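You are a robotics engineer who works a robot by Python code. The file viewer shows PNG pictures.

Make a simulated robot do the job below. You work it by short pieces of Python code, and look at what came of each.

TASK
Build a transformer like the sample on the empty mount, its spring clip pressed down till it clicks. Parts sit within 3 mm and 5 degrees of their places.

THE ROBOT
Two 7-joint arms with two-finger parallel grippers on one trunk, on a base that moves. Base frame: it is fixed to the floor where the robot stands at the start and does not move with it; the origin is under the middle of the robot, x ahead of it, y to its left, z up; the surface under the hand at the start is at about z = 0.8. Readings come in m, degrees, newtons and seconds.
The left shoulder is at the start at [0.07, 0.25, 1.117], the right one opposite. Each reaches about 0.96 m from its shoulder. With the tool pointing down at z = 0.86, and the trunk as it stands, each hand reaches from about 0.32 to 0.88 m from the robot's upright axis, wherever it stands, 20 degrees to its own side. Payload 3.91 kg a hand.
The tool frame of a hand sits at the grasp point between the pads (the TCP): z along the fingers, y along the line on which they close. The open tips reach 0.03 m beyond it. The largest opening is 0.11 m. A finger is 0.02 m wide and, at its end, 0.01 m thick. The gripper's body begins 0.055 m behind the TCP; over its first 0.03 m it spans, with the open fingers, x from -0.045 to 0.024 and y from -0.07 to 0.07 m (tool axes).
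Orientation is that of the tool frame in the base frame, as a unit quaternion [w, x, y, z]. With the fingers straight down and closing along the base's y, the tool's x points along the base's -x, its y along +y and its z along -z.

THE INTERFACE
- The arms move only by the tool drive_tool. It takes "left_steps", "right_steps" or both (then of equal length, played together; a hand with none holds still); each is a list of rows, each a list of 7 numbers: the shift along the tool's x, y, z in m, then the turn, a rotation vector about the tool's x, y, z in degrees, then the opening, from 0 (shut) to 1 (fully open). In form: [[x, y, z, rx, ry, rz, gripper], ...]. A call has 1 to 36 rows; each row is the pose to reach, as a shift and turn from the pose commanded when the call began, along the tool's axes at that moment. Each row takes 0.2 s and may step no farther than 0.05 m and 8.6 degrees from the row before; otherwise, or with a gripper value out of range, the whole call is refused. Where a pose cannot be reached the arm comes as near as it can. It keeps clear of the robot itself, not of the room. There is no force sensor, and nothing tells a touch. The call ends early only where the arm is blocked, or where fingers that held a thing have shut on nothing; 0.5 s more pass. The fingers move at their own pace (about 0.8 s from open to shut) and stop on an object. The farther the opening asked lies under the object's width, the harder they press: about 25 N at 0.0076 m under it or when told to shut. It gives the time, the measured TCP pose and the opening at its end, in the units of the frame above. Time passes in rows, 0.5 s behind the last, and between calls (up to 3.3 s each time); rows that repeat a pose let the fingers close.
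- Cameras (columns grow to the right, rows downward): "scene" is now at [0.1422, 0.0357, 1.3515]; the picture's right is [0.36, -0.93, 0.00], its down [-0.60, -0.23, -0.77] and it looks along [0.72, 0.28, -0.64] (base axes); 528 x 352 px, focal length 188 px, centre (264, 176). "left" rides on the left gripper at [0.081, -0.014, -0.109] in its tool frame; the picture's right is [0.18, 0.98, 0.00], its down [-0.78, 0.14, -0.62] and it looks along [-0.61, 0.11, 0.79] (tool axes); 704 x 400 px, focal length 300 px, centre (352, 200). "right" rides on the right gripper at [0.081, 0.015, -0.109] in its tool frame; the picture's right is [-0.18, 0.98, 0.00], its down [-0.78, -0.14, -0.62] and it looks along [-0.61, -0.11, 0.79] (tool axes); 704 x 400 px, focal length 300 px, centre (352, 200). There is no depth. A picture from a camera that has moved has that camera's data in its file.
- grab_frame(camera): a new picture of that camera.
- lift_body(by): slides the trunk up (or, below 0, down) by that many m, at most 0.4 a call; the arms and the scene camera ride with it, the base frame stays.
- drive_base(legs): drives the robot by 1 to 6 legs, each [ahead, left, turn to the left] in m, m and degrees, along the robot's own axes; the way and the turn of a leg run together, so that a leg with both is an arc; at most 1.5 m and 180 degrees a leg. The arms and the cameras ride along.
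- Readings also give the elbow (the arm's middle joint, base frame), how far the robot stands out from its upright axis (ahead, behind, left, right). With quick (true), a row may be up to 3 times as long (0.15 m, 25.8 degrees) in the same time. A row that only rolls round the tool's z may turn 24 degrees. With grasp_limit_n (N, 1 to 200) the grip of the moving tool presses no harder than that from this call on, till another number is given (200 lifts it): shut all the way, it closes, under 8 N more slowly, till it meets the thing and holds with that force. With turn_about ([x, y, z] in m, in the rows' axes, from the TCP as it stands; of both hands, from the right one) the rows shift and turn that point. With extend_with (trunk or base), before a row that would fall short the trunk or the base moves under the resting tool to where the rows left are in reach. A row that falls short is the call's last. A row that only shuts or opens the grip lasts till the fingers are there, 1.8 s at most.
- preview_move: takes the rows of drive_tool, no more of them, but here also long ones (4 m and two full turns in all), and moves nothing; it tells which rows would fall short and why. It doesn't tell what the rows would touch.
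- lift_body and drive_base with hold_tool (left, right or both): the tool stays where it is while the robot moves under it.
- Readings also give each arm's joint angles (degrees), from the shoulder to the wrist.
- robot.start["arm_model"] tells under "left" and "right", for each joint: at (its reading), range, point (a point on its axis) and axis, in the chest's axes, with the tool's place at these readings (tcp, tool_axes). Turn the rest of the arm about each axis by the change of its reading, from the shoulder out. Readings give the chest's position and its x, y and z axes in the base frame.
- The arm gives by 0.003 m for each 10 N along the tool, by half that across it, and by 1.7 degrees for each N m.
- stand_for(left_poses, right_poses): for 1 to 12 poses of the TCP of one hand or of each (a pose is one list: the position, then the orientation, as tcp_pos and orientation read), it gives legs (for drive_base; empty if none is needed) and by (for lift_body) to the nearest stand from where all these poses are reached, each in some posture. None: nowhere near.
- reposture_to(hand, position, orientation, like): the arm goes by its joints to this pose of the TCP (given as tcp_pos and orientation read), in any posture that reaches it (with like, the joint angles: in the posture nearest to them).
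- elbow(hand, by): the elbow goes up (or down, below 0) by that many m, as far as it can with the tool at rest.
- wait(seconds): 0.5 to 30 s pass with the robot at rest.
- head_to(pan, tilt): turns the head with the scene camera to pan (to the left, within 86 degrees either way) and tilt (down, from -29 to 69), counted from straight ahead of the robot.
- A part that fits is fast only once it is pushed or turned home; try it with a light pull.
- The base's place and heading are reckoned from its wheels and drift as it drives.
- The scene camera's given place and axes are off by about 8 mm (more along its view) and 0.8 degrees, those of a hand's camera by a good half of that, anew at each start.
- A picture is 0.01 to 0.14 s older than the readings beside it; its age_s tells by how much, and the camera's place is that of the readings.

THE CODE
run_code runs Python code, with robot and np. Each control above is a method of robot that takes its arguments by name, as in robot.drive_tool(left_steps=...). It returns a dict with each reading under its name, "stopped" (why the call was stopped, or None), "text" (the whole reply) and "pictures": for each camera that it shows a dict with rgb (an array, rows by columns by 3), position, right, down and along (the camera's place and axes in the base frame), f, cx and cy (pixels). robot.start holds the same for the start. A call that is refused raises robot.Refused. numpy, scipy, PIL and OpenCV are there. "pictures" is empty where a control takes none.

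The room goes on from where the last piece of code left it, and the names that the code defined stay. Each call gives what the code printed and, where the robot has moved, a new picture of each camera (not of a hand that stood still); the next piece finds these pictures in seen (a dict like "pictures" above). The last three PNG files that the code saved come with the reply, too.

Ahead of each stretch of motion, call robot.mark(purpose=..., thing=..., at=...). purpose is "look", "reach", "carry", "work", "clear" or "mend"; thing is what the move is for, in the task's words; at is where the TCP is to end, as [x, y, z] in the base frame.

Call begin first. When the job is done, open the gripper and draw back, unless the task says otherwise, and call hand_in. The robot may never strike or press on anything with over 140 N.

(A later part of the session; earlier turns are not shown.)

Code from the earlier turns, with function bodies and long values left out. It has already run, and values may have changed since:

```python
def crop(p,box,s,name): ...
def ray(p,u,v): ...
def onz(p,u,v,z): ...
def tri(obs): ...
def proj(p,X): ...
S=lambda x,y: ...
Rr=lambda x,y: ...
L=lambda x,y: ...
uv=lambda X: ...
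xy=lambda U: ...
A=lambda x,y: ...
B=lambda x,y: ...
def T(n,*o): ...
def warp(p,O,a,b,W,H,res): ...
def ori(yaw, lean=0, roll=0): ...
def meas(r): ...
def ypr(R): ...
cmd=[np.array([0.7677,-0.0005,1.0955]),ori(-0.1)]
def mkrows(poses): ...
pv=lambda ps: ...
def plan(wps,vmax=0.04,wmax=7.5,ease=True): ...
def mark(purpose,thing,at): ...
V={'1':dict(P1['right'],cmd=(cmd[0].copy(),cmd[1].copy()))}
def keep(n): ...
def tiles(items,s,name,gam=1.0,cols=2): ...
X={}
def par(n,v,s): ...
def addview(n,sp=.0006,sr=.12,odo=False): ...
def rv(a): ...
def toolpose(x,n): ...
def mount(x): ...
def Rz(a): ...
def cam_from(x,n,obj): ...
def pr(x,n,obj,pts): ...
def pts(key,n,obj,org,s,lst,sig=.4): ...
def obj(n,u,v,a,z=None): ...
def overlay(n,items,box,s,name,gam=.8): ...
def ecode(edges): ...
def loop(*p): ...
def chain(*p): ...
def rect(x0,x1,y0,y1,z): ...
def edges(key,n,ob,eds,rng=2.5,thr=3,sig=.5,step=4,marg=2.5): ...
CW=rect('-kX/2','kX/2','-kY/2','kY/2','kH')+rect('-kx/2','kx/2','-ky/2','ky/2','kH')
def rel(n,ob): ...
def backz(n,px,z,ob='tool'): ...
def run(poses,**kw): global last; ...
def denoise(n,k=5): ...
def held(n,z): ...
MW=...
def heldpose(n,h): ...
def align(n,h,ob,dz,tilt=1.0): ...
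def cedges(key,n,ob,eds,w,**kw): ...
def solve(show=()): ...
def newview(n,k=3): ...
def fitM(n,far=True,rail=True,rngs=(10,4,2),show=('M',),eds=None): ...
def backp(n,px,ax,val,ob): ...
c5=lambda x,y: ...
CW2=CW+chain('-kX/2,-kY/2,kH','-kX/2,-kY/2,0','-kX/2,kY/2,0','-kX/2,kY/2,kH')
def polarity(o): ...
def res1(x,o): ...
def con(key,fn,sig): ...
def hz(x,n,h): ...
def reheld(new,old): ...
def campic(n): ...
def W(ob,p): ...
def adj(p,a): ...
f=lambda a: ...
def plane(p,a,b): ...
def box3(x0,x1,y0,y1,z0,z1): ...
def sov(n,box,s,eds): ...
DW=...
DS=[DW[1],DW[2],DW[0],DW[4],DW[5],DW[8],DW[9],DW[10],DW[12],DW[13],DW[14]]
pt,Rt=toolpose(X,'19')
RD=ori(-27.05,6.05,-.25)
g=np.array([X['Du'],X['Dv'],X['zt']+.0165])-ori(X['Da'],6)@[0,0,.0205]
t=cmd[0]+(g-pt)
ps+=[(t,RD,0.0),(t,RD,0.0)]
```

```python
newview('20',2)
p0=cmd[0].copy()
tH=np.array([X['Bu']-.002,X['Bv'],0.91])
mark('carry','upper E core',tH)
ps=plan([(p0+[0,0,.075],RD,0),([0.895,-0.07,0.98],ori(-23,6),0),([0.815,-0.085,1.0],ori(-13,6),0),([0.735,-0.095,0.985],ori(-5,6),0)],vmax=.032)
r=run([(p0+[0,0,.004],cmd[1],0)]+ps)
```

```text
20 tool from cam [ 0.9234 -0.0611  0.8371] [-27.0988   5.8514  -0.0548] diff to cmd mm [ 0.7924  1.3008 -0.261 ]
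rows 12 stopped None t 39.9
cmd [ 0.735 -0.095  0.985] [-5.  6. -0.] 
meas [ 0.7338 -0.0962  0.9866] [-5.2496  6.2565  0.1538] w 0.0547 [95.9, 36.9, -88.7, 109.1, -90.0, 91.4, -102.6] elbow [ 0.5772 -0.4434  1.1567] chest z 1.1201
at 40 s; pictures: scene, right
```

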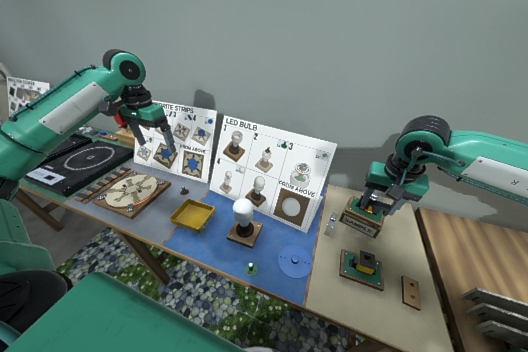

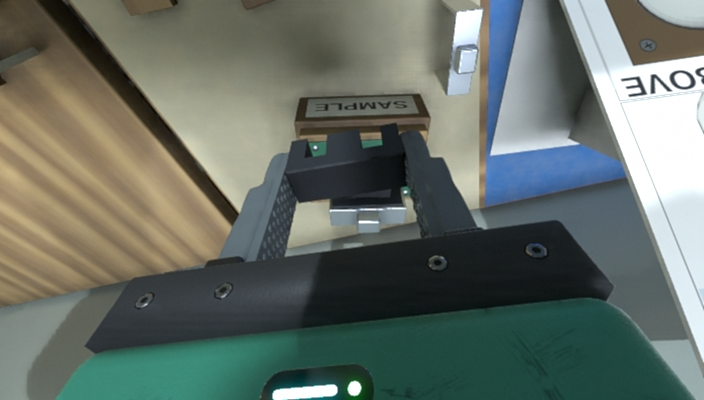

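```python
newview('21',2)
mark('carry','upper E core',tH)
r=run(plan([([0.66,-0.103,0.95],ori(0,6),0),(tH,ori(.75,6,-.15),0)],vmax=.03))
```

```text
21 tool from cam [ 0.7349 -0.0962  0.9877] [-5.3681  6.0737  0.1871] diff to cmd mm [-0.1121 -1.1527  2.734 ]
rows 6 stopped None t 41.4
cmd [ 0.6372 -0.1042  0.91  ] [ 0.75  6.   -0.15] 
meas [ 0.636  -0.1031  0.91  ] [ 0.5617  6.0049 -0.2141] w 0.0547 [91.0, 42.0, -93.9, 126.9, -97.5, 86.5, -95.5] elbow [ 0.5606 -0.4681  1.1197] chest z 1.1149
at 41 s; pictures: scene, right
```

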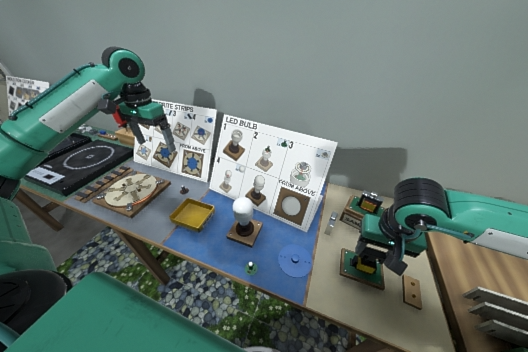

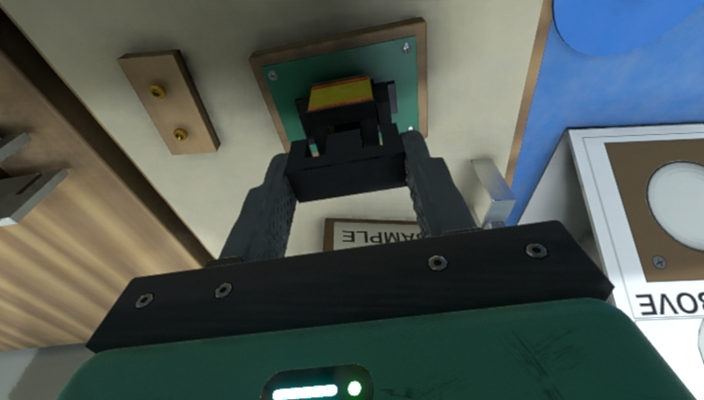

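```python
newview('22')
held('hD',.0375); pt,Rt=toolpose(X,'20'); d=Rt.T@(W('D','0,0,0')-pt); print(d)
par('hDtx',d[0],.003); par('hDtz',d[2],.003); par('hDry',5.9,.4)
DH=[DW[5],DW[8],DW[9],DW[10],DW[13],DW[12],DW[1],DW[7],DW[11],DW[4],DW[14]]
for rng in (3,1.2):
    edges('hD21','21','hD',DH[:9],rng=rng,thr=3); edges('hD20','20','hD',DH[:7]+DH[9:],rng=rng,thr=3); solve()
con('c20',lambda x:hz(x,'20','hD')[2]-x['zt'],.0002)
pts('S20','20','S',(0,0),1,[('mx,my,ms',172.5,135.5),('gx,gy,0',207,145)],1.2)
fitM('22',far=False,rail=False,eds=[('-gx,-gy,0','-gx,gy,0'),('-gx,-gy,0','.025,-gy,0'),('-gx,gy,0','.025,gy,0')],show=('M','hD','v22','B'))
t,Rg=align('22','hD','B',X['kH']+.0025,tilt=.6)
overlay('22',[('M',MW),('B',CW2),('hD',DW)],(245,20,445,210),6,'a.png',.5)
overlay('21',[('hD',DW)],(270,110,430,215),7,'b.png',.6)
tiles([(V['21'],(430,0,500,110))],9,'c.png',1.2)
```

```text
22 tool from cam [ 0.635  -0.1031  0.9091] [ 0.6113  5.897  -0.1319] diff to cmd mm [-2.1936  1.0585 -0.8665]
[ 0.0021 -0.0001  0.0375]
rms px {'D19p': 0.24, 'S19': 0.47, 'D19': 0.19, 'hD21': 0.32, 'hD20': 0.25, 'c20': 0.05, 'S20': 0.53, 'Mg22': 0.1}
Mu=0.6397±0.0005; Mv=-0.1038±0.0003; Ma=0.4392±0.0970; Mz=0.0147±0.0004; Bu=0.6392±0.0006; Bv=-0.1041±0.0004; Ba=0.6968±0.3539; Bz=0.0254±0.0008; v22tx=0.0001±0.0004; v22rx=-0.0176±0.1418; v22ty=-0.0007±0.0004; v22ry=-0.0116±0.1455; v22tz=-0.0004±0.0004; v22rz=-0.0132±0.1042; hDtx=0.0025±0.0005; hDrx=-0.0653±0.2694; hDty=0.0001±0.0002; hDry=5.8884±0.3692; hDtz=0.0374±0.0010; hDrz=-0.0055±0.2018
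held rel target mm [-2.1817  0.2646 46.6204] needed turn [0.2136 0.0225 0.1211]
at 41 s; pictures: a.png, b.png, c.png
```

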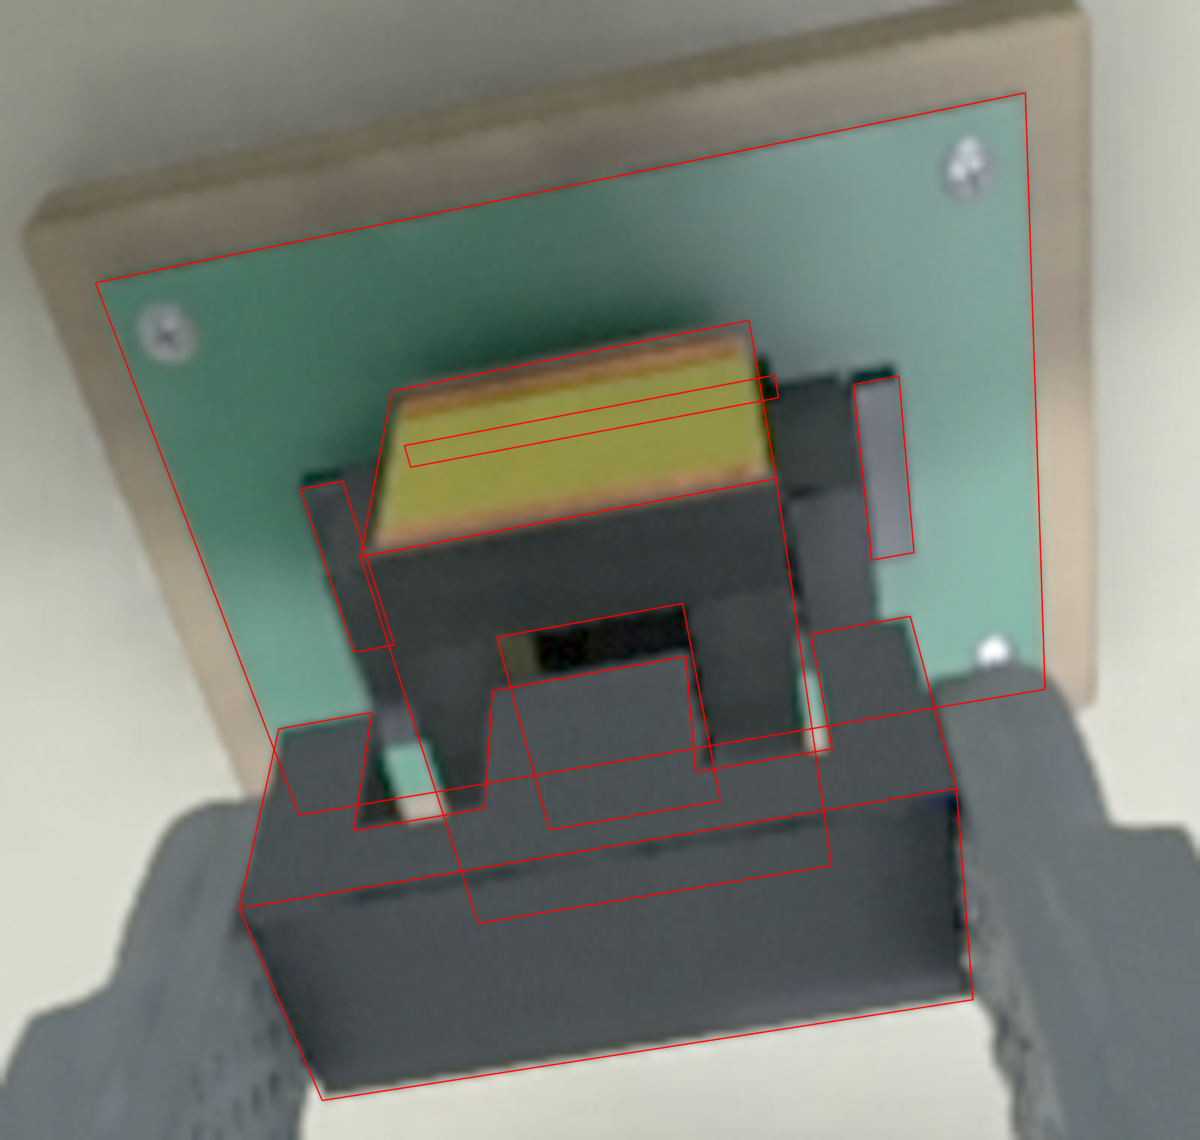

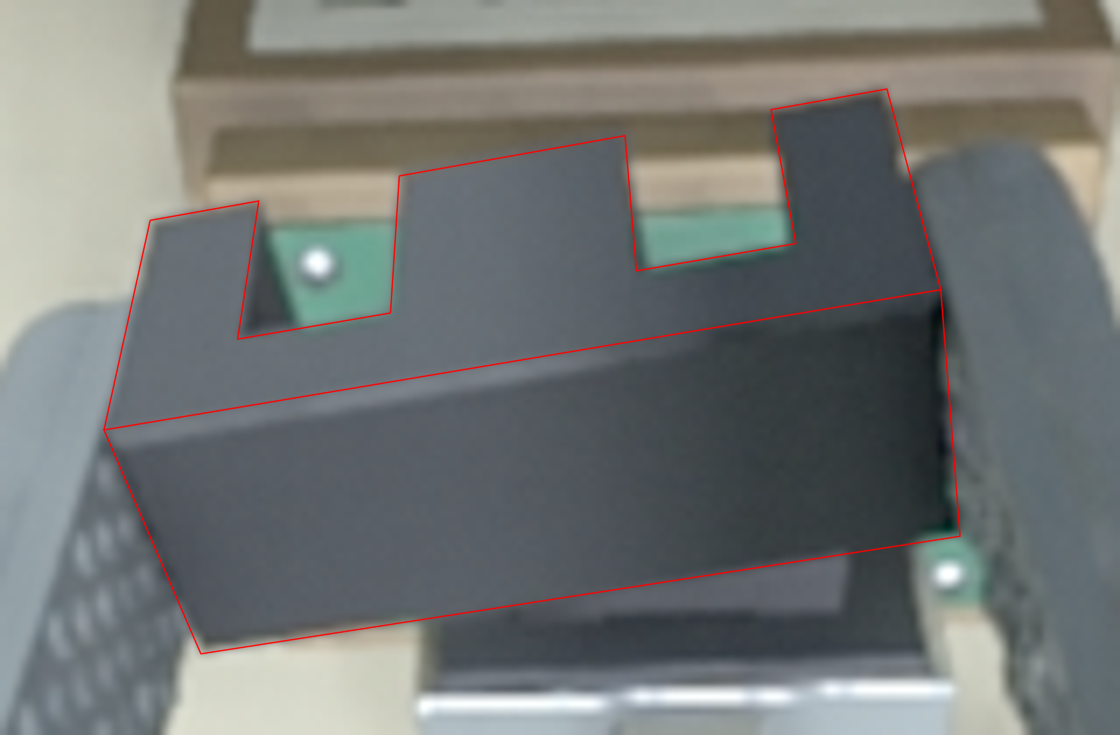

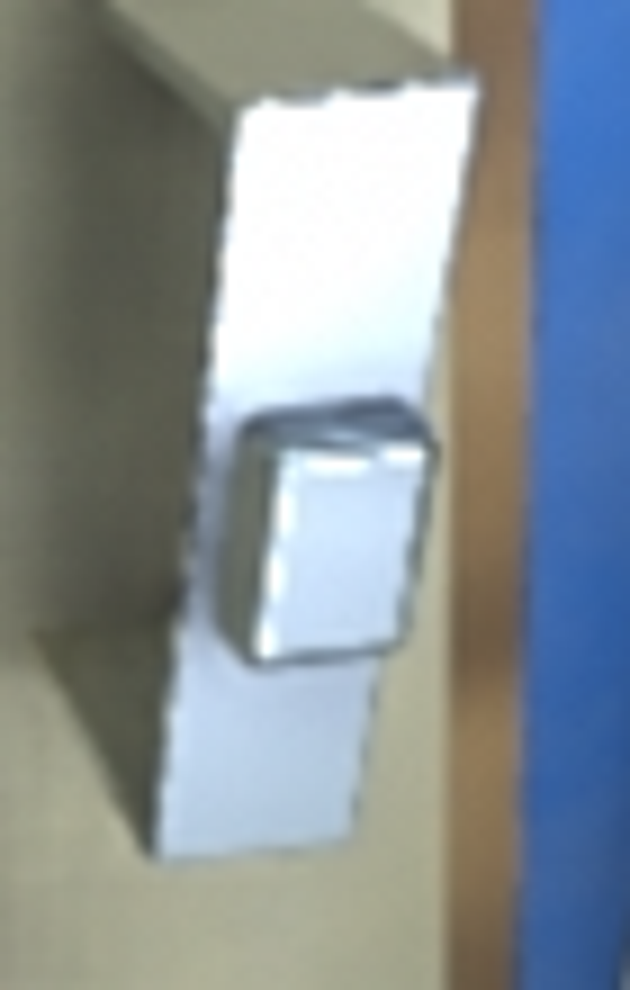

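```python
mark('carry','upper E core',t)
r=run(plan([(t,Rg,0)],vmax=.005))
```

```text
rows 2 stopped None t 42.1
cmd [ 0.6394 -0.1045  0.9013] [ 0.8576  5.9883 -0.021 ] 
meas [ 0.6387 -0.1037  0.8997] [ 0.5617  6.0049 -0.2141] w 0.0547 [90.2, 41.9, -94.5, 126.2, -98.6, 85.9, -95.8] elbow [ 0.5587 -0.469   1.115 ] chest z 1.1149
at 42 s; pictures: scene, right
```

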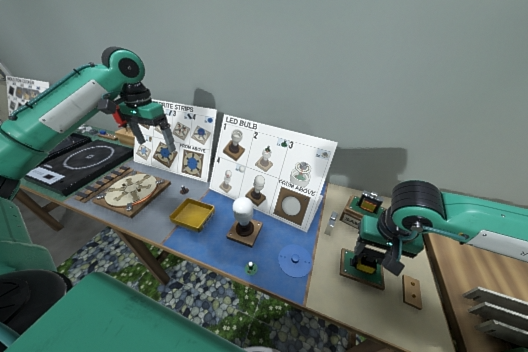

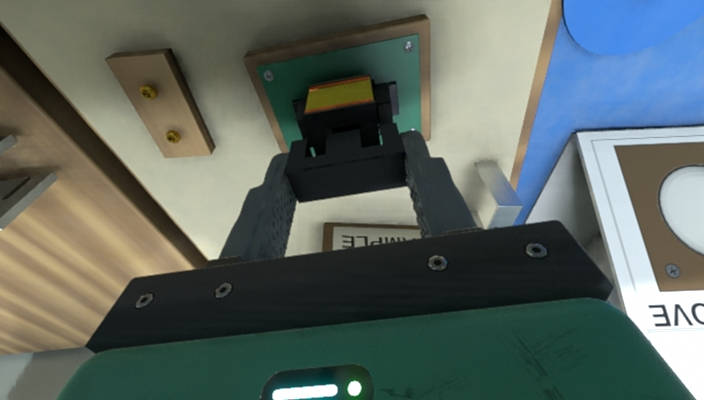

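```python
newview('23')
MG22=[('-gx,-gy,0','-gx,gy,0'),('-gx,-gy,0','.02,-gy,0'),('-gx,gy,0','.02,gy,0')]
fitM('23',far=False,rail=False,eds=MG22,show=())
for n in('22','23'): edges('B'+n,n,'B',[CW[3],CW[7]] if n=='22' else [CW[3]],rng=1.2,thr=2,step=8)
solve(('M','B','v23'))
t,Rg=align('23','hD','B',X['kH'],tilt=.5)
overlay('23',[('M',MW[:4]),('B',CW2),('hD',DW)],(270,65,430,205),8,'a.png',.5)
tiles([(V['23'],(280,100,410,175))],10,'b.png',.45)
```

```text
23 tool from cam [ 0.6396 -0.1043  0.9003] [ 0.6371  5.92   -0.3008] diff to cmd mm [ 0.1318  0.2492 -0.9708]
rms px {'hD21': 0.32, 'hD20': 0.25, 'c20': 0.05, 'S20': 0.53, 'Mg22': 0.1, 'Mg23': 0.14, 'B22': 0.31, 'B23': 0.08}
Mu=0.6398±0.0005; Mv=-0.1038±0.0003; Ma=0.4407±0.0956; Mz=0.0146±0.0004; Bu=0.6392±0.0006; Bv=-0.1041±0.0004; Ba=0.6687±0.3073; Bz=0.0256±0.0007; v23tx=-0.0001±0.0004; v23rx=0.0046±0.1422; v23ty=0.0002±0.0004; v23ry=-0.0117±0.1258; v23tz=0.0002±0.0004; v23rz=-0.0051±0.1013
held rel target mm [ 1.2205  0.1828 37.4693] needed turn [0.3601 0.0473 0.0762]
at 42 s; pictures: a.png, b.png
```

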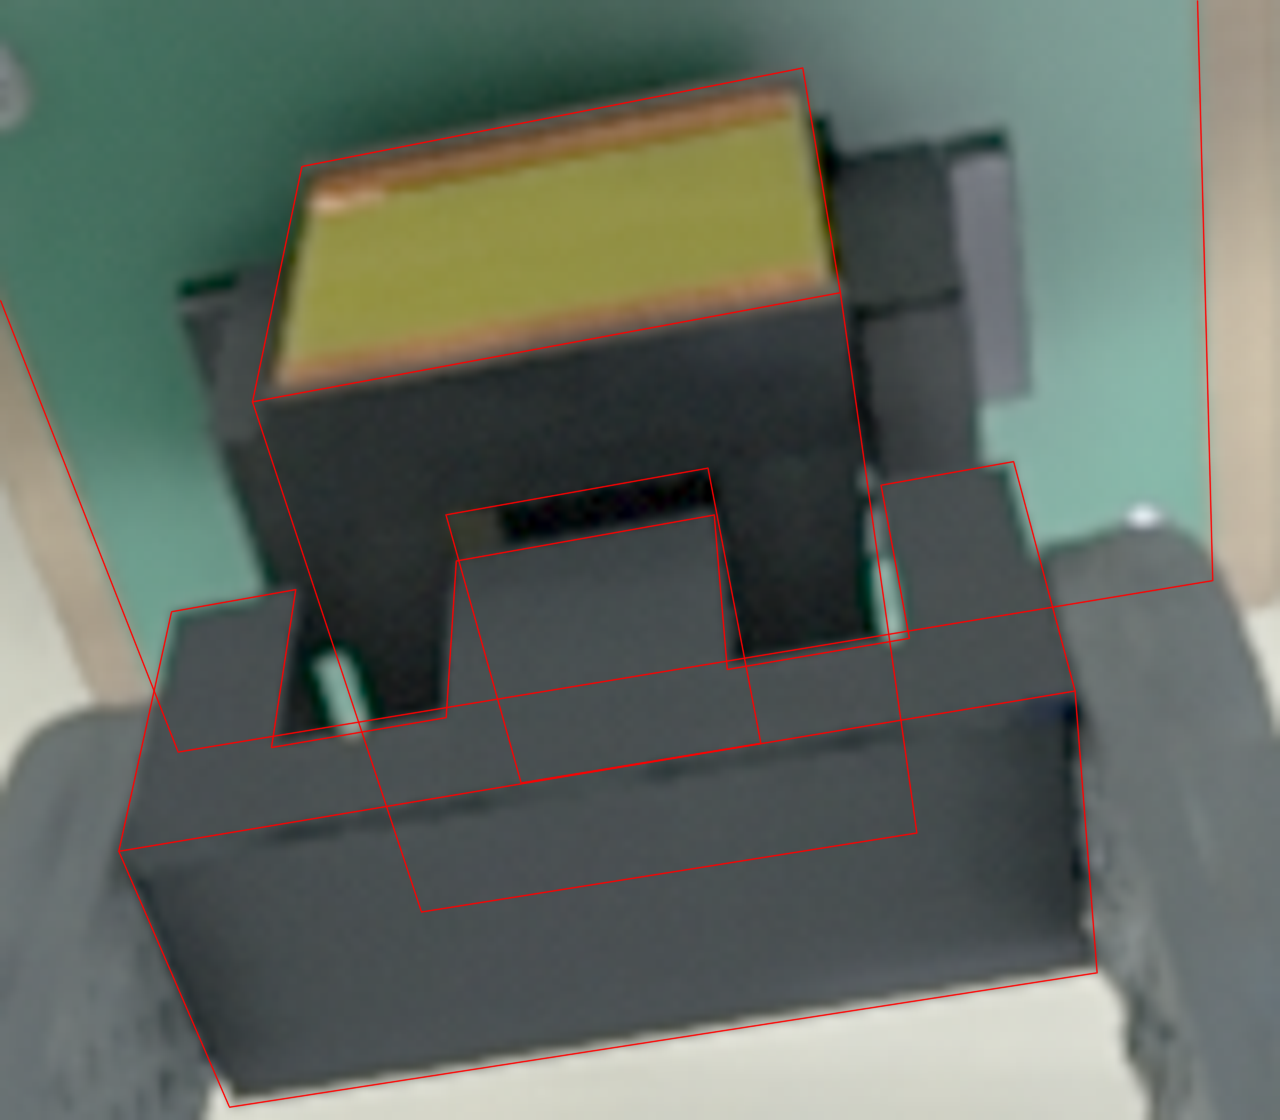

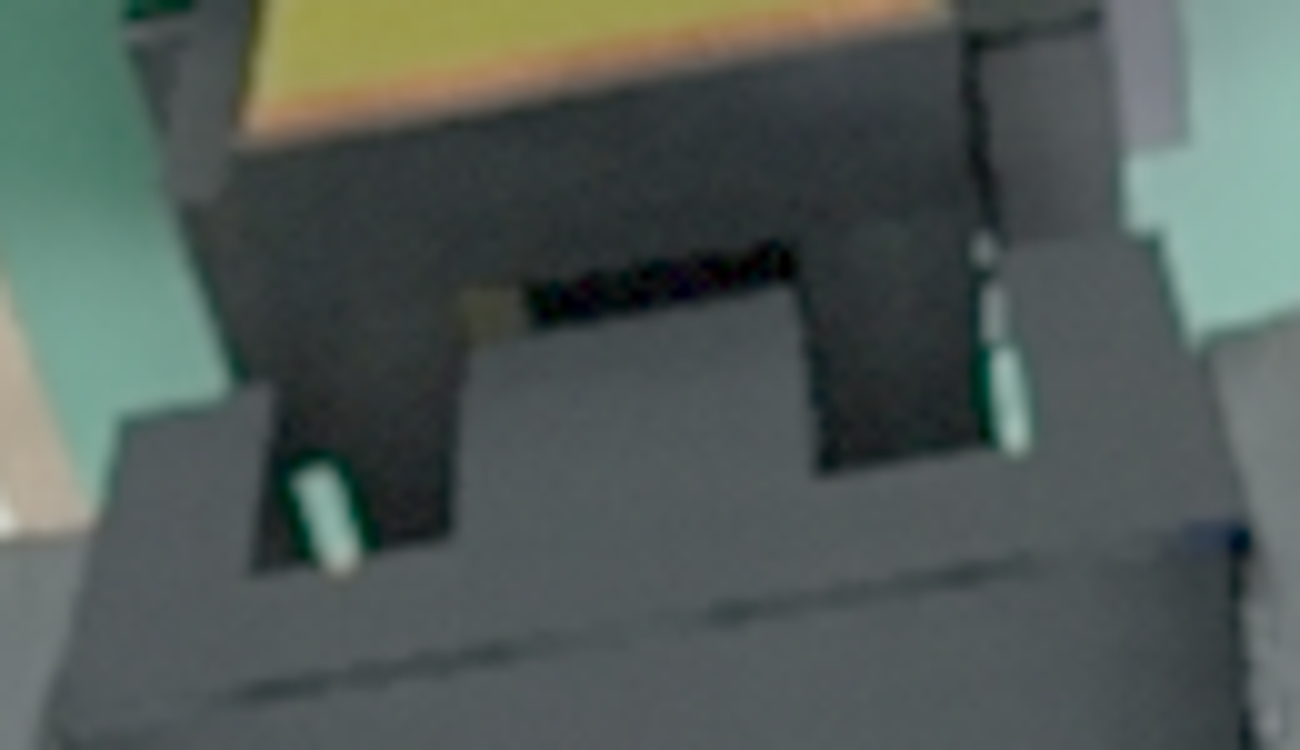

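```python
tD=t+[.0002,0,0]; RD=Rg
mark('carry','upper E core',tD+[0,0,-.018])
r=run([(tD+[0,0,dz],RD,0) for dz in (.0018,.0005,-.0015,-.004)])
```

```text
rows 4 stopped None t 43.2
cmd [ 0.6384 -0.1048  0.8952] [0.9149 5.9675 0.1605] 
meas [ 0.6382 -0.1053  0.8947] [1.0006 6.1869 0.4265] w 0.0547 [89.4, 42.5, -94.8, 126.6, -99.7, 85.0, -96.4] elbow [ 0.5577 -0.4737  1.11  ] chest z 1.1149
at 43 s; pictures: scene, right
```

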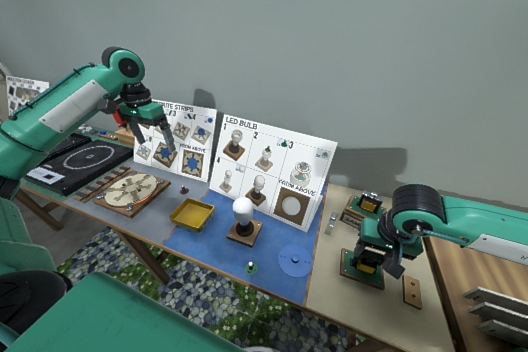

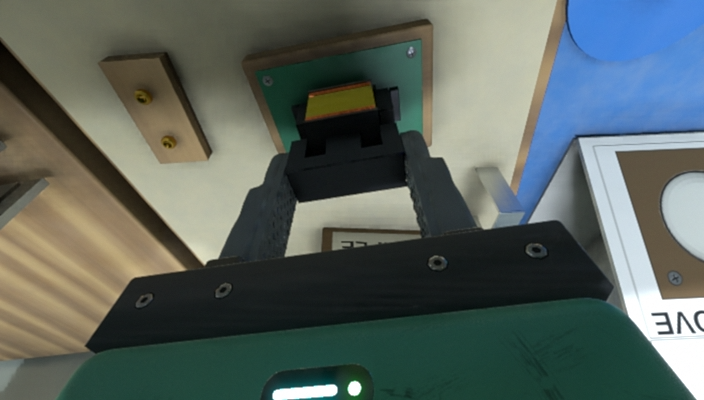

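```python
newview('24')
fitM('24',far=False,rail=False,eds=MG22,show=('v24',))
t,Rg=align('24','hD','B',X['kH'],tilt=.5)
print((toolpose(X,'24')[0]-cmd[0])*1000,(toolpose(X,'23')[0]-V['23']['cmd'][0])*1000)
overlay('24',[('M',MW[:4]),('B',CW2),('hD',DW)],(270,65,430,205),8,'a.png',.5)
tiles([(V['24'],(280,100,410,175))],10,'b.png',.45)
```

```text
24 tool from cam [ 0.6391 -0.1049  0.8943] [1.0726 6.0493 0.469 ] diff to cmd mm [ 0.6752 -0.0439 -0.8686]
rms px {'hD20': 0.25, 'c20': 0.05, 'S20': 0.53, 'Mg22': 0.1, 'Mg23': 0.14, 'B22': 0.31, 'B23': 0.08, 'Mg24': 0.15}
v24tx=-0.0005±0.0004; v24rx=-0.0018±0.1422; v24ty=-0.0000±0.0004; v24ry=0.0012±0.1463; v24tz=-0.0003±0.0004; v24rz=0.0005±0.1009
held rel target mm [ 0.336  -0.6169 31.4811] needed turn [-0.4006  0.1535 -0.4452]
[-0.3148 -0.2547 -0.9596] [-0.3754  0.7458 -1.0663]
at 43 s; pictures: a.png, b.png
```

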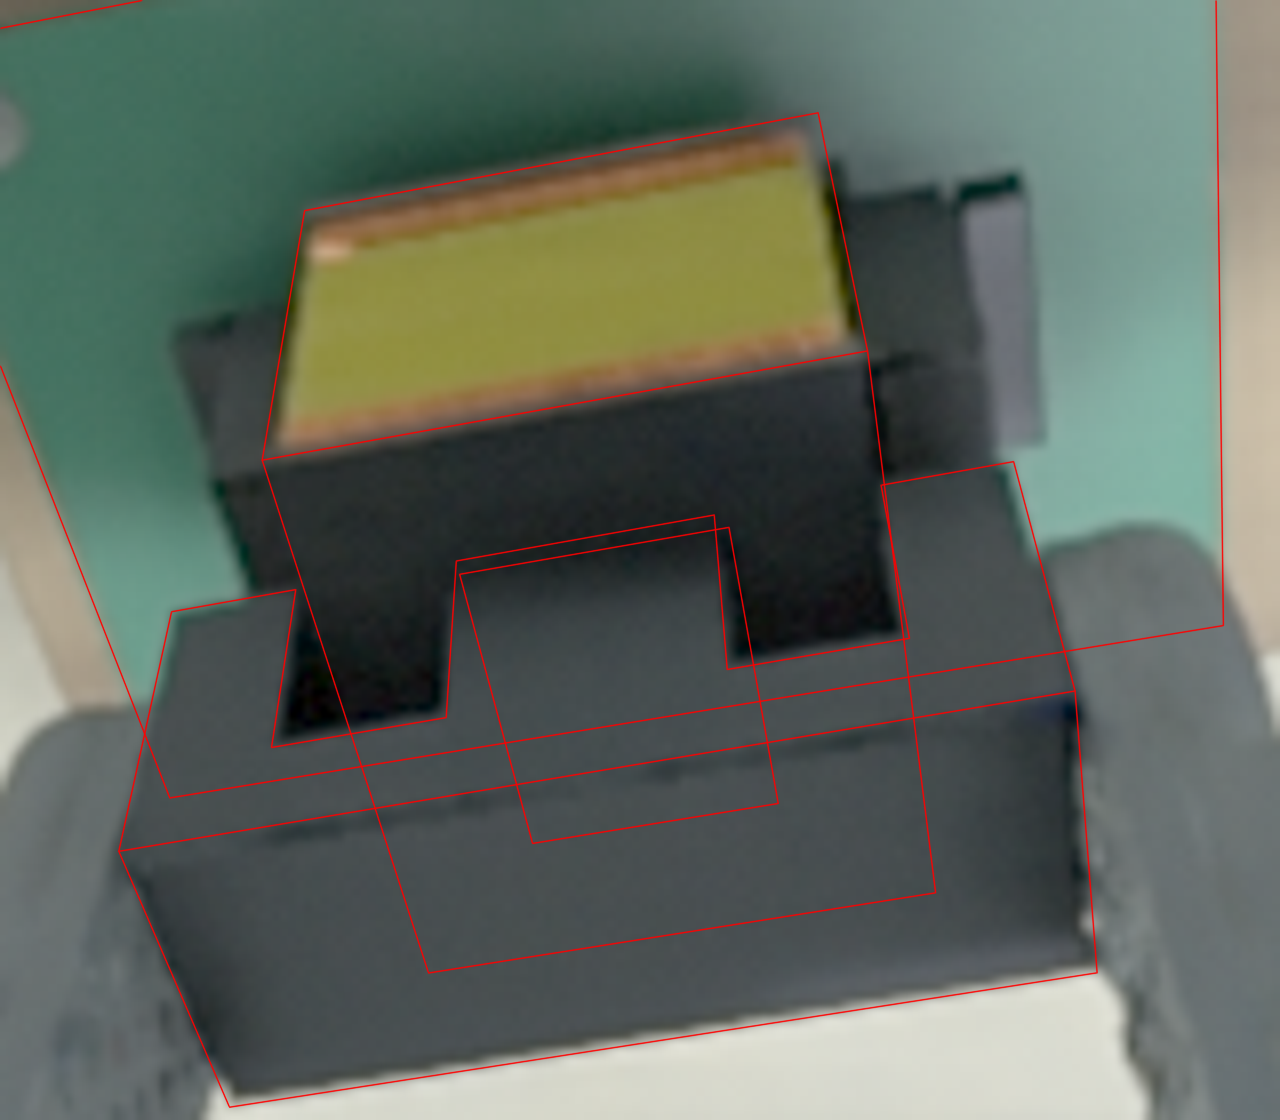

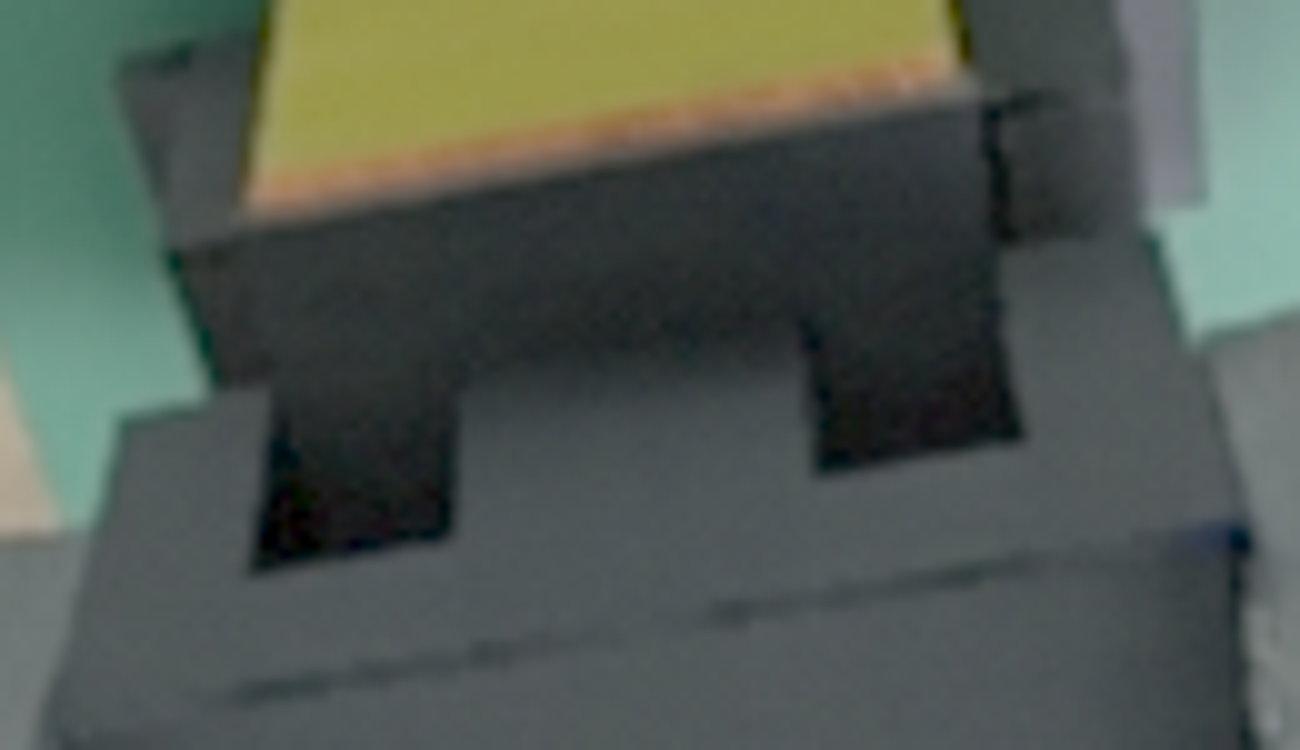

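```python
t,Rg=align('24','hD','M',.0278,tilt=.5)
Rg=rv([0,0,.25])@Rg
tD=t+[0,-.0001,0]; RD=Rg
mark('carry','upper E core',tD)
r=run([(tD+[0,0,dz],RD,0) for dz in (.011,.0065,.0025,0,-.001)])
```

```text
held rel target mm [-0.2463 -0.8865 42.4387] needed turn [-0.4003  0.1543 -0.6732]
rows 5 stopped None t 44.5
cmd [ 0.6387 -0.1039  0.8796] [ 0.5124  5.8883 -0.04  ] 
meas [ 0.6379 -0.1042  0.8814] [ 0.5577  6.1455 -0.1334] w 0.0547 [88.1, 41.9, -95.7, 126.1, -101.4, 84.6, -95.5] elbow [ 0.5608 -0.469   1.1035] chest z 1.115
at 45 s; pictures: scene, right
```

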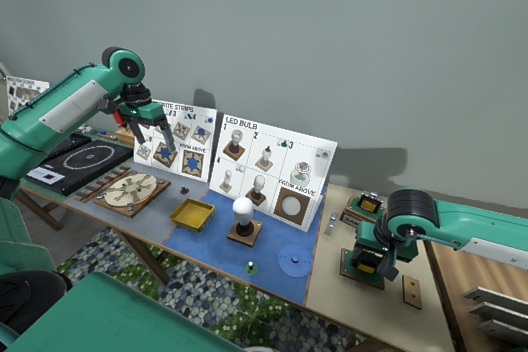

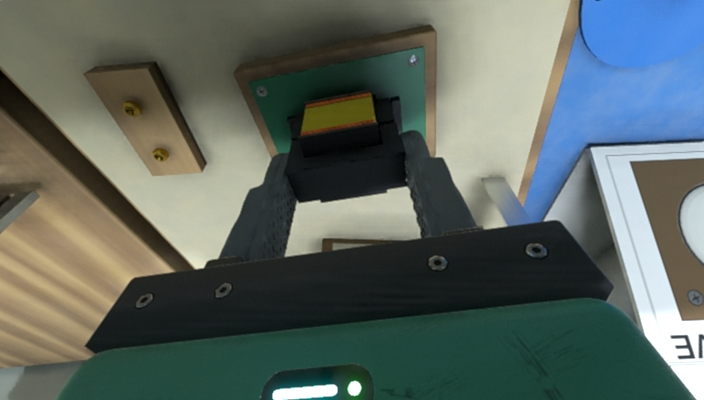

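```python
newview('25')
fitM('25',far=False,rail=False,eds=MG22,show=('v25',))
t,Rg=align('25','hD','M',.0278,tilt=.5)
print((toolpose(X,'25')[0]-cmd[0])*1000)
tiles([(V['25'],(270,75,430,210))],8,'a.png',.45)
tiles([(V['0'],(654,0,704,90)),(V['1'],(315,0,365,90)),(V['18'],(470,150,520,240)),(V['22'],(468,150,518,240))],7,'b.png',1,cols=4)
tiles([(V['13'],(614,150,704,240)),(V['14'],(614,150,704,240))],7,'c.png',1,cols=4)
```

```text
25 tool from cam [ 0.6385 -0.1041  0.88  ] [ 0.6347  6.0187 -0.0259] diff to cmd mm [-0.213  -0.1882  0.449 ]
rms px {'c20': 0.05, 'S20': 0.53, 'Mg22': 0.1, 'Mg23': 0.14, 'B22': 0.31, 'B23': 0.08, 'Mg24': 0.15, 'Mg25': 0.16}
v25tx=-0.0000±0.0003; v25rx=0.0286±0.1420; v25ty=0.0006±0.0003; v25ry=-0.0214±0.1465; v25tz=0.0001±0.0003; v25rz=-0.0669±0.0980
held rel target mm [-0.199   0.362  28.9612] needed turn [ 0.0636  0.1519 -0.1077]
[-0.5604  0.3206  1.2078]
at 45 s; pictures: a.png, b.png, c.png
```

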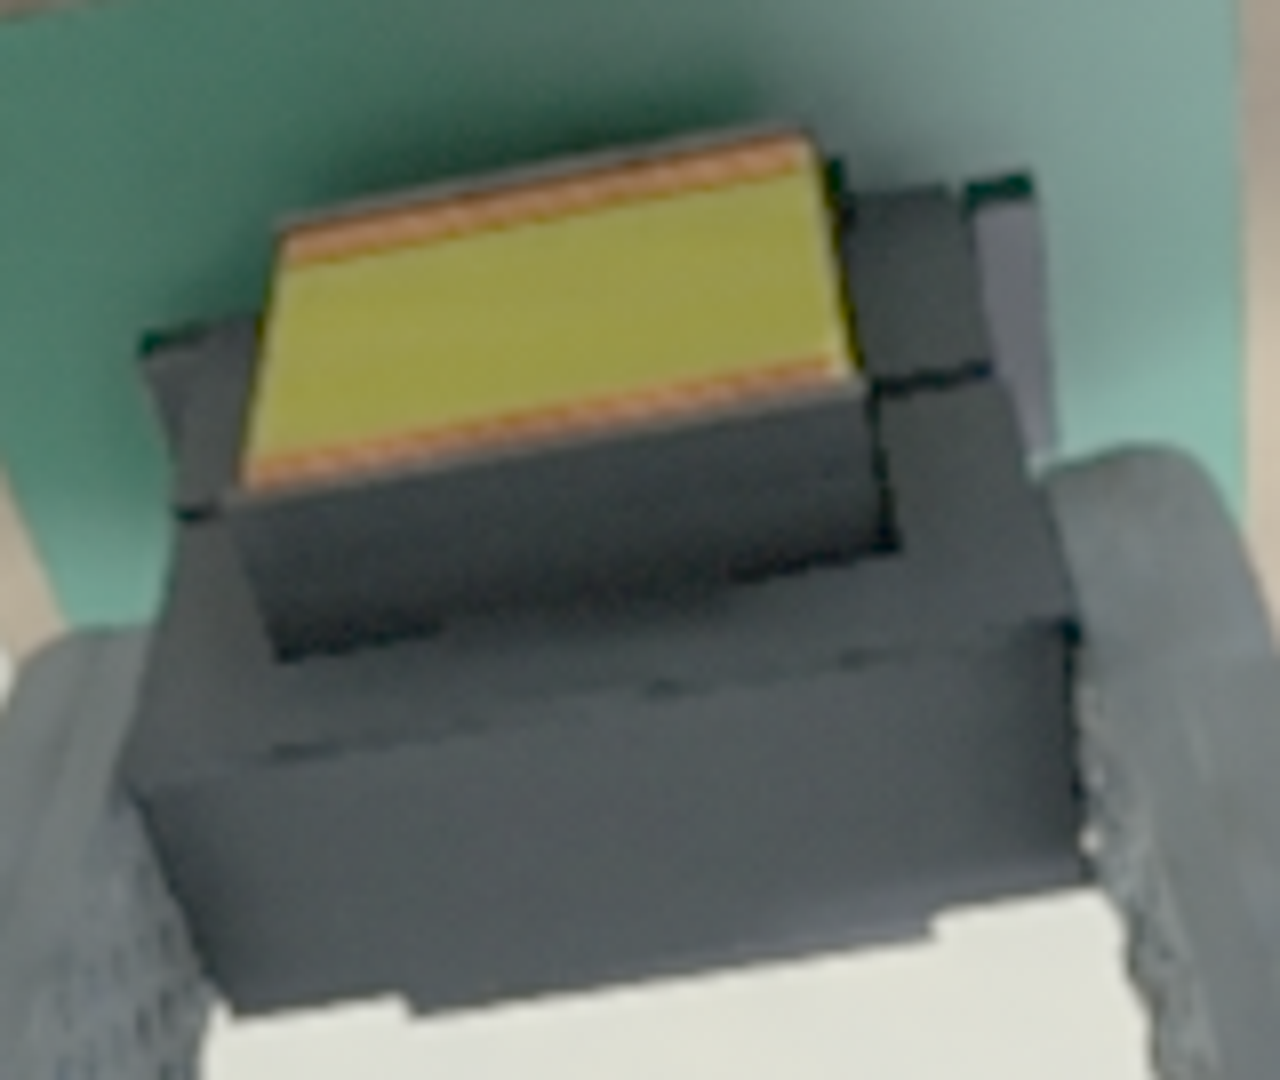

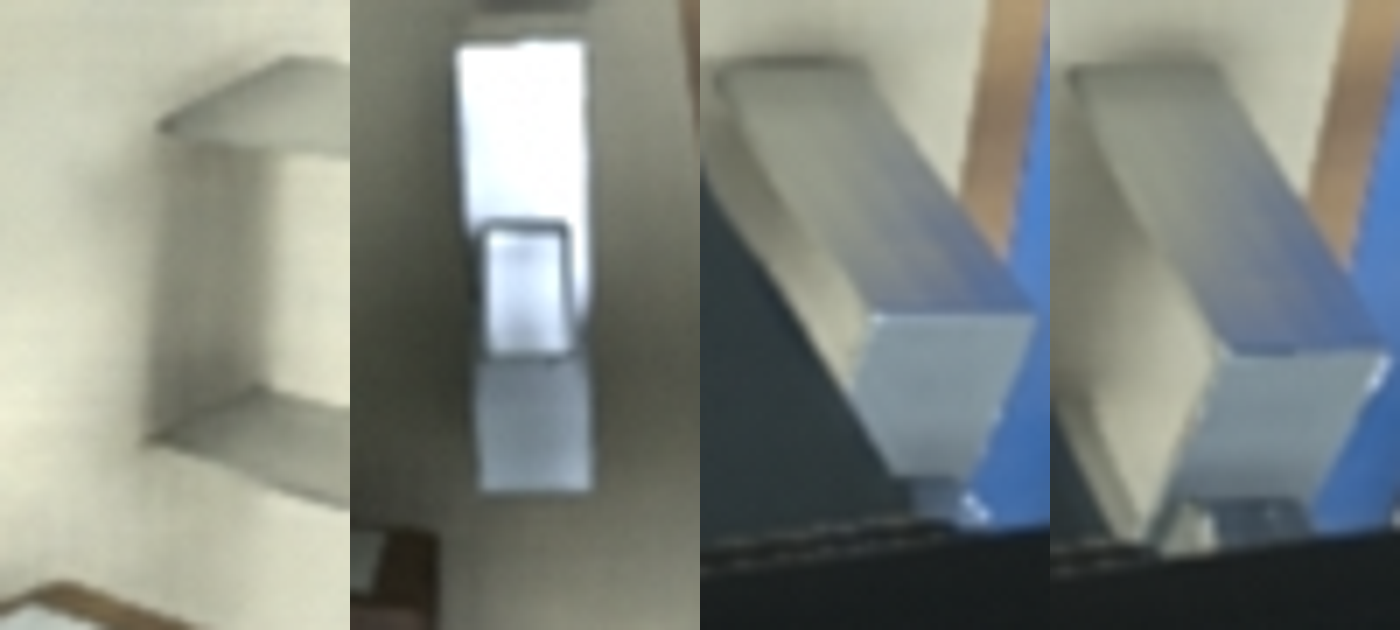

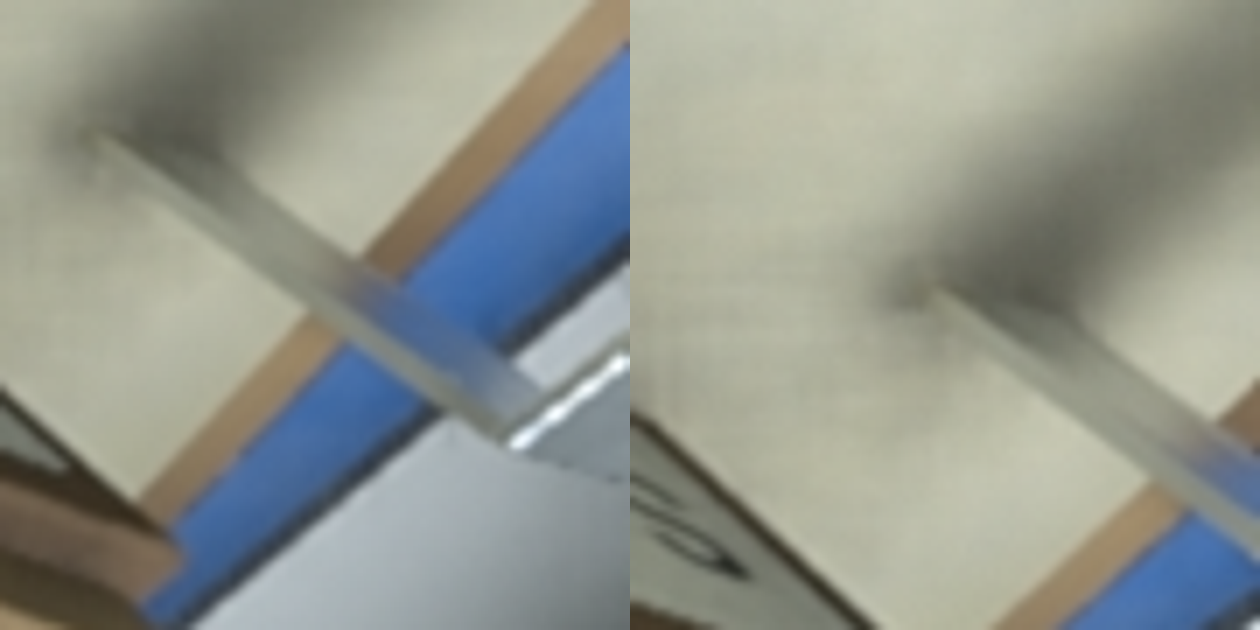

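```python
obj('Q',.745,-.008,78)
for k,v in dict(qL=.059,qW=.018,qH=.053,tL=.018,tW=.014,tH=.01).items(): par(k,v,.004)
pts('Q21','21','Q',(430,0),9,[('-qW/2,qL/2,qH',238,100),('qW/2,qL/2,qH',482,72),('-qW/2,-qL/2,qH',155,866),('qW/2,-qL/2,qH',352,845),('-tW/2,tL/2,qH+tH',275,445),('tW/2,tL/2,qH+tH',442,437),('-tW/2,-tL/2,qH+tH',250,670),('tW/2,-tL/2,qH+tH',410,654),('-tW/2,tL/2,qH',240,412)],.5)
pts('Q1','1','Q',(315-50,0),7,[('-qW/2,qL/2,qH',456,42),('qW/2,qL/2,qH',587,38),('-qW/2,-qL/2,qH',478,493),('qW/2,-qL/2,qH',595,491)],.5)
pts('Q18','18','Q',(470-100,150),7,[('-qW/2,qL/2,qH',872,313),('qW/2,qL/2,qH',1036,311),('-qW/2,qL/2,0',715,70),('qW/2,qL/2,0',865,62)],.7)
pts('Q22','22','Q',(468-150,150),7,[('-qW/2,qL/2,qH',1222,355),('qW/2,qL/2,qH',1390,350),('-qW/2,qL/2,0',1068,70),('qW/2,qL/2,0',1218,62)],.7)
pts('Q13','13','Q',(614,150),7,[('-qW/2,-qL/2,0',88,142),('-qW/2,-qL/2,qH',507,452)],1)
pts('S21','21','S',(270,110),7,[('-mx,-my,ms',317,264),('mx,my,ms',947,575)],.5)
solve(('Q','q','t'))
print('leg inner',backp('13',(614+455/7,150+378/7),0,-X['qW']/2,'Q'),backp('13',(614+435/7,150+398/7),0,-X['qW']/2,'Q'))
print('sample clip top',backp('5',c5(775,428),0,-X['qW']/2,'S'),backp('5',c5(775,428),1,-X['qL']/2,'S'),backp('5',c5(790,638),1,-X['qL']/2,'S'),backp('5',c5(790,638),0,X['qW']/2,'S'))
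QW=rect('-qW/2','qW/2','-qL/2','qL/2','qH')+rect('-tW/2','tW/2','-tL/2','tL/2','qH+tH')+chain('-qW/2,qL/2,qH','-qW/2,qL/2,0','qW/2,qL/2,0','qW/2,qL/2,qH')+chain('-qW/2,-qL/2,qH','-qW/2,-qL/2,0','qW/2,-qL/2,0','qW/2,-qL/2,qH')
X.update(SQu=X['Su'],SQv=X['Sv'],SQa=X['Sa'],SQz=X['Sz']+.0045)
overlay('5',[('SQ',QW)],(490,10,704,150),6,'a.png')
overlay('21',[('Q',QW)],(430,0,500,110),8,'b.png',1)
q=[X['Qu'],X['Qv']]
for yaw,lean,roll in [(X['Qa'],0,0),(X['Qa'],15,0),(X['Qa'],30,0),(X['Qa']-90,0,0),(X['Qa']-180,0,0)]:
    y2=yaw-X['Qa']
    print(yaw,lean); pv([([.64,-.104,.94],ori(0,6),.5),(q+[.94],ori(yaw,lean,roll),.5),(q+[.885],ori(yaw,lean,roll),.5),([.64,-.104,.97],ori(y2,lean,roll),.5),([.64,-.104,.89],ori(y2,lean,roll),.5)])
```

```text
rms px {'Mg24': 0.15, 'Mg25': 0.16, 'Q21': 0.34, 'Q1': 0.23, 'Q18': 0.46, 'Q22': 0.3, 'Q13': 0.39, 'S21': 0.15}
Qu=0.7468±0.0006; Qv=-0.0062±0.0004; Qa=80.4573±0.2764; qL=0.0606±0.0003; qW=0.0180±0.0002; qH=0.0508±0.0004; tL=0.0168±0.0004; tW=0.0128±0.0003; tH=0.0113±0.0005
leg inner [ -9.0157 -28.0013  43.103 ] [ -9.0157 -30.1908  43.3512]
sample clip top [ -9.0157 -29.8213  57.4125] [ -9.5753 -30.2791  58.2709] [  7.817  -30.2791  58.2167] [  9.0157 -29.4988  56.7528]
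80.45732537771505 0
right hand would fall short: row 2, 3, 4 (row 2: joint 7 at its end (1 is at the shoulder); short by 0.022 m and 12.0 degrees; another posture of the arm reaches the last pose; with extend_with the robot looks for a place from which the rows are in reach)
80.45732537771505 15
right hand would fall short: row 2, 3, 4 (row 2: joint 7 at its end (1 is at the shoulder); short by 0.023 m and 13.0 degrees; another posture of the arm reaches the last pose; with extend_with the robot looks for a place from which the rows are in reach)
80.45732537771505 30
right hand would fall short: row 2, 3, 4 (row 2: joint 7 at its end (1 is at the shoulder); short by 0.025 m and 14.0 degrees; another posture of the arm reaches the last pose; with extend_with the robot looks for a place from which the rows are in reach)
-9.542674622284949 0
every row is in reach
-99.54267462228495 0
right hand would fall short: row 4, 5 (row 4: joint 7 at its end (1 is at the shoulder); short by 0.065 m and 108.0 degrees; another posture of the arm reaches the last pose; with extend_with the robot looks for a place from which the rows are in reach)
at 45 s; pictures: scene, a.png, b.png
```

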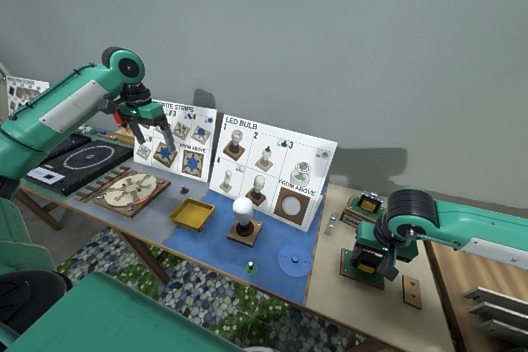

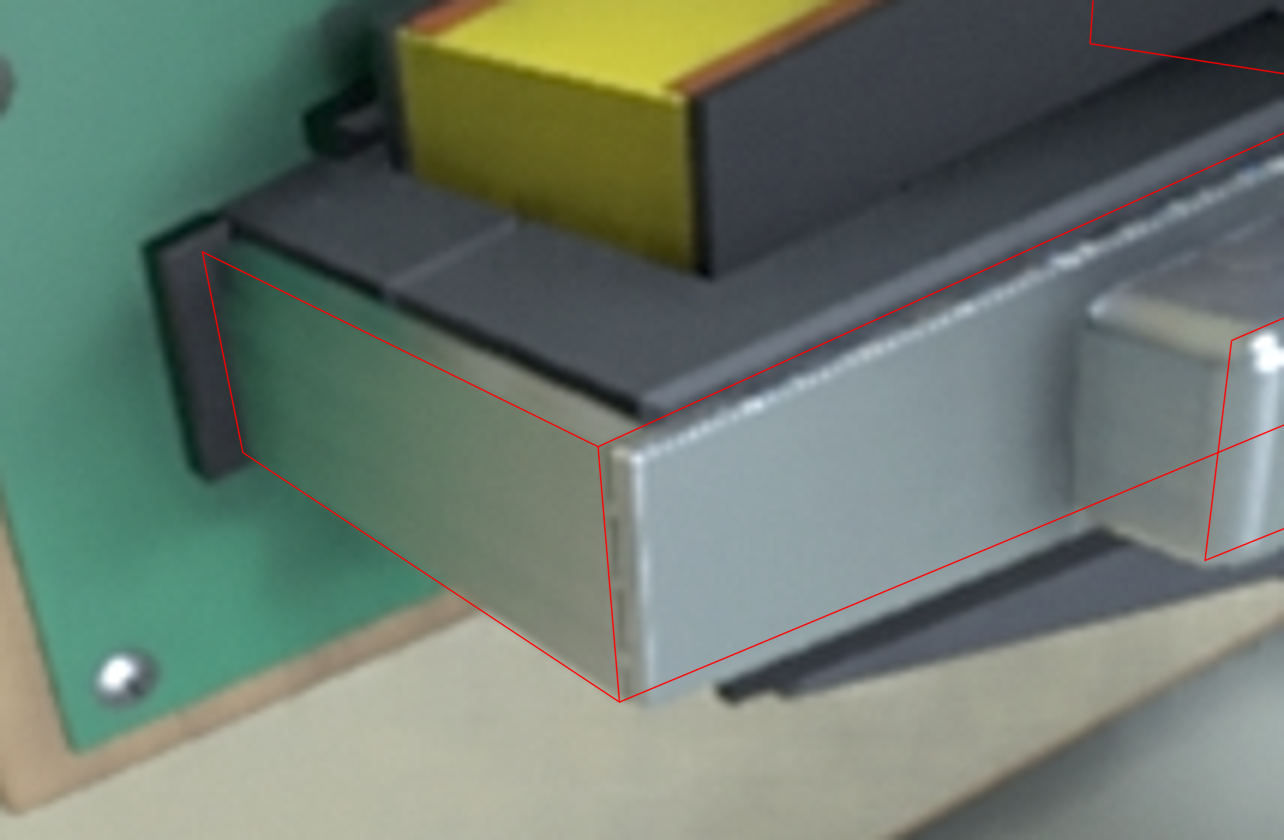

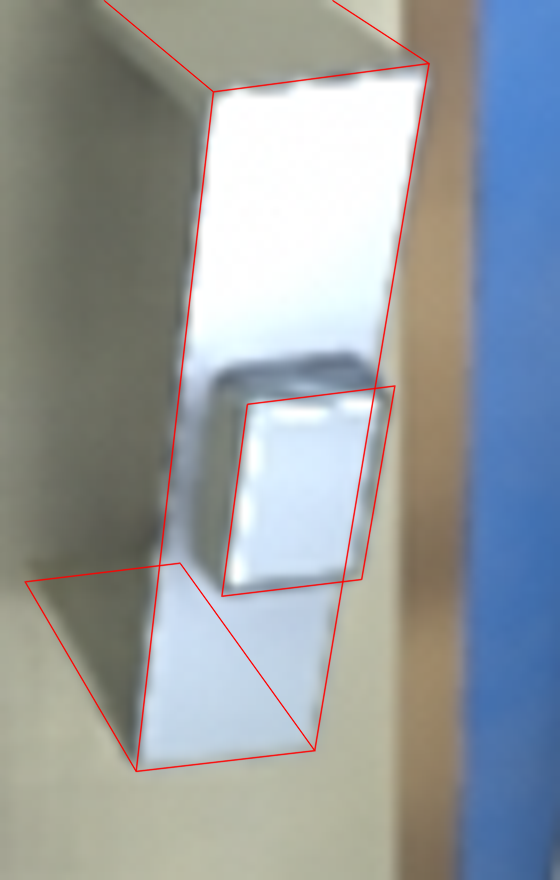

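```python
p0=cmd[0].copy(); R0=cmd[1]
t=p0+[0.004,0.003,.052]
mark('clear','upper E core',t)
r=run([(p0+[0,0,.001],R0,.6),(p0+[0,0,.002],R0,.6),(p0+[0,0,.014],R0,.6),(p0+[0,0,.034],R0,.6),(t,R0,.6)])
```

```text
rows 5 stopped None t 46.0
cmd [ 0.6427 -0.1009  0.9316] [ 0.5124  5.8883 -0.04  ] 
meas [ 0.6408 -0.1009  0.932 ] [ 0.5559  6.035  -0.1031] w 0.0655 [92.6, 41.7, -92.3, 125.9, -94.9, 87.7, -96.2] elbow [ 0.5578 -0.4695  1.1323] chest z 1.1179
at 46 s; pictures: scene, right
```

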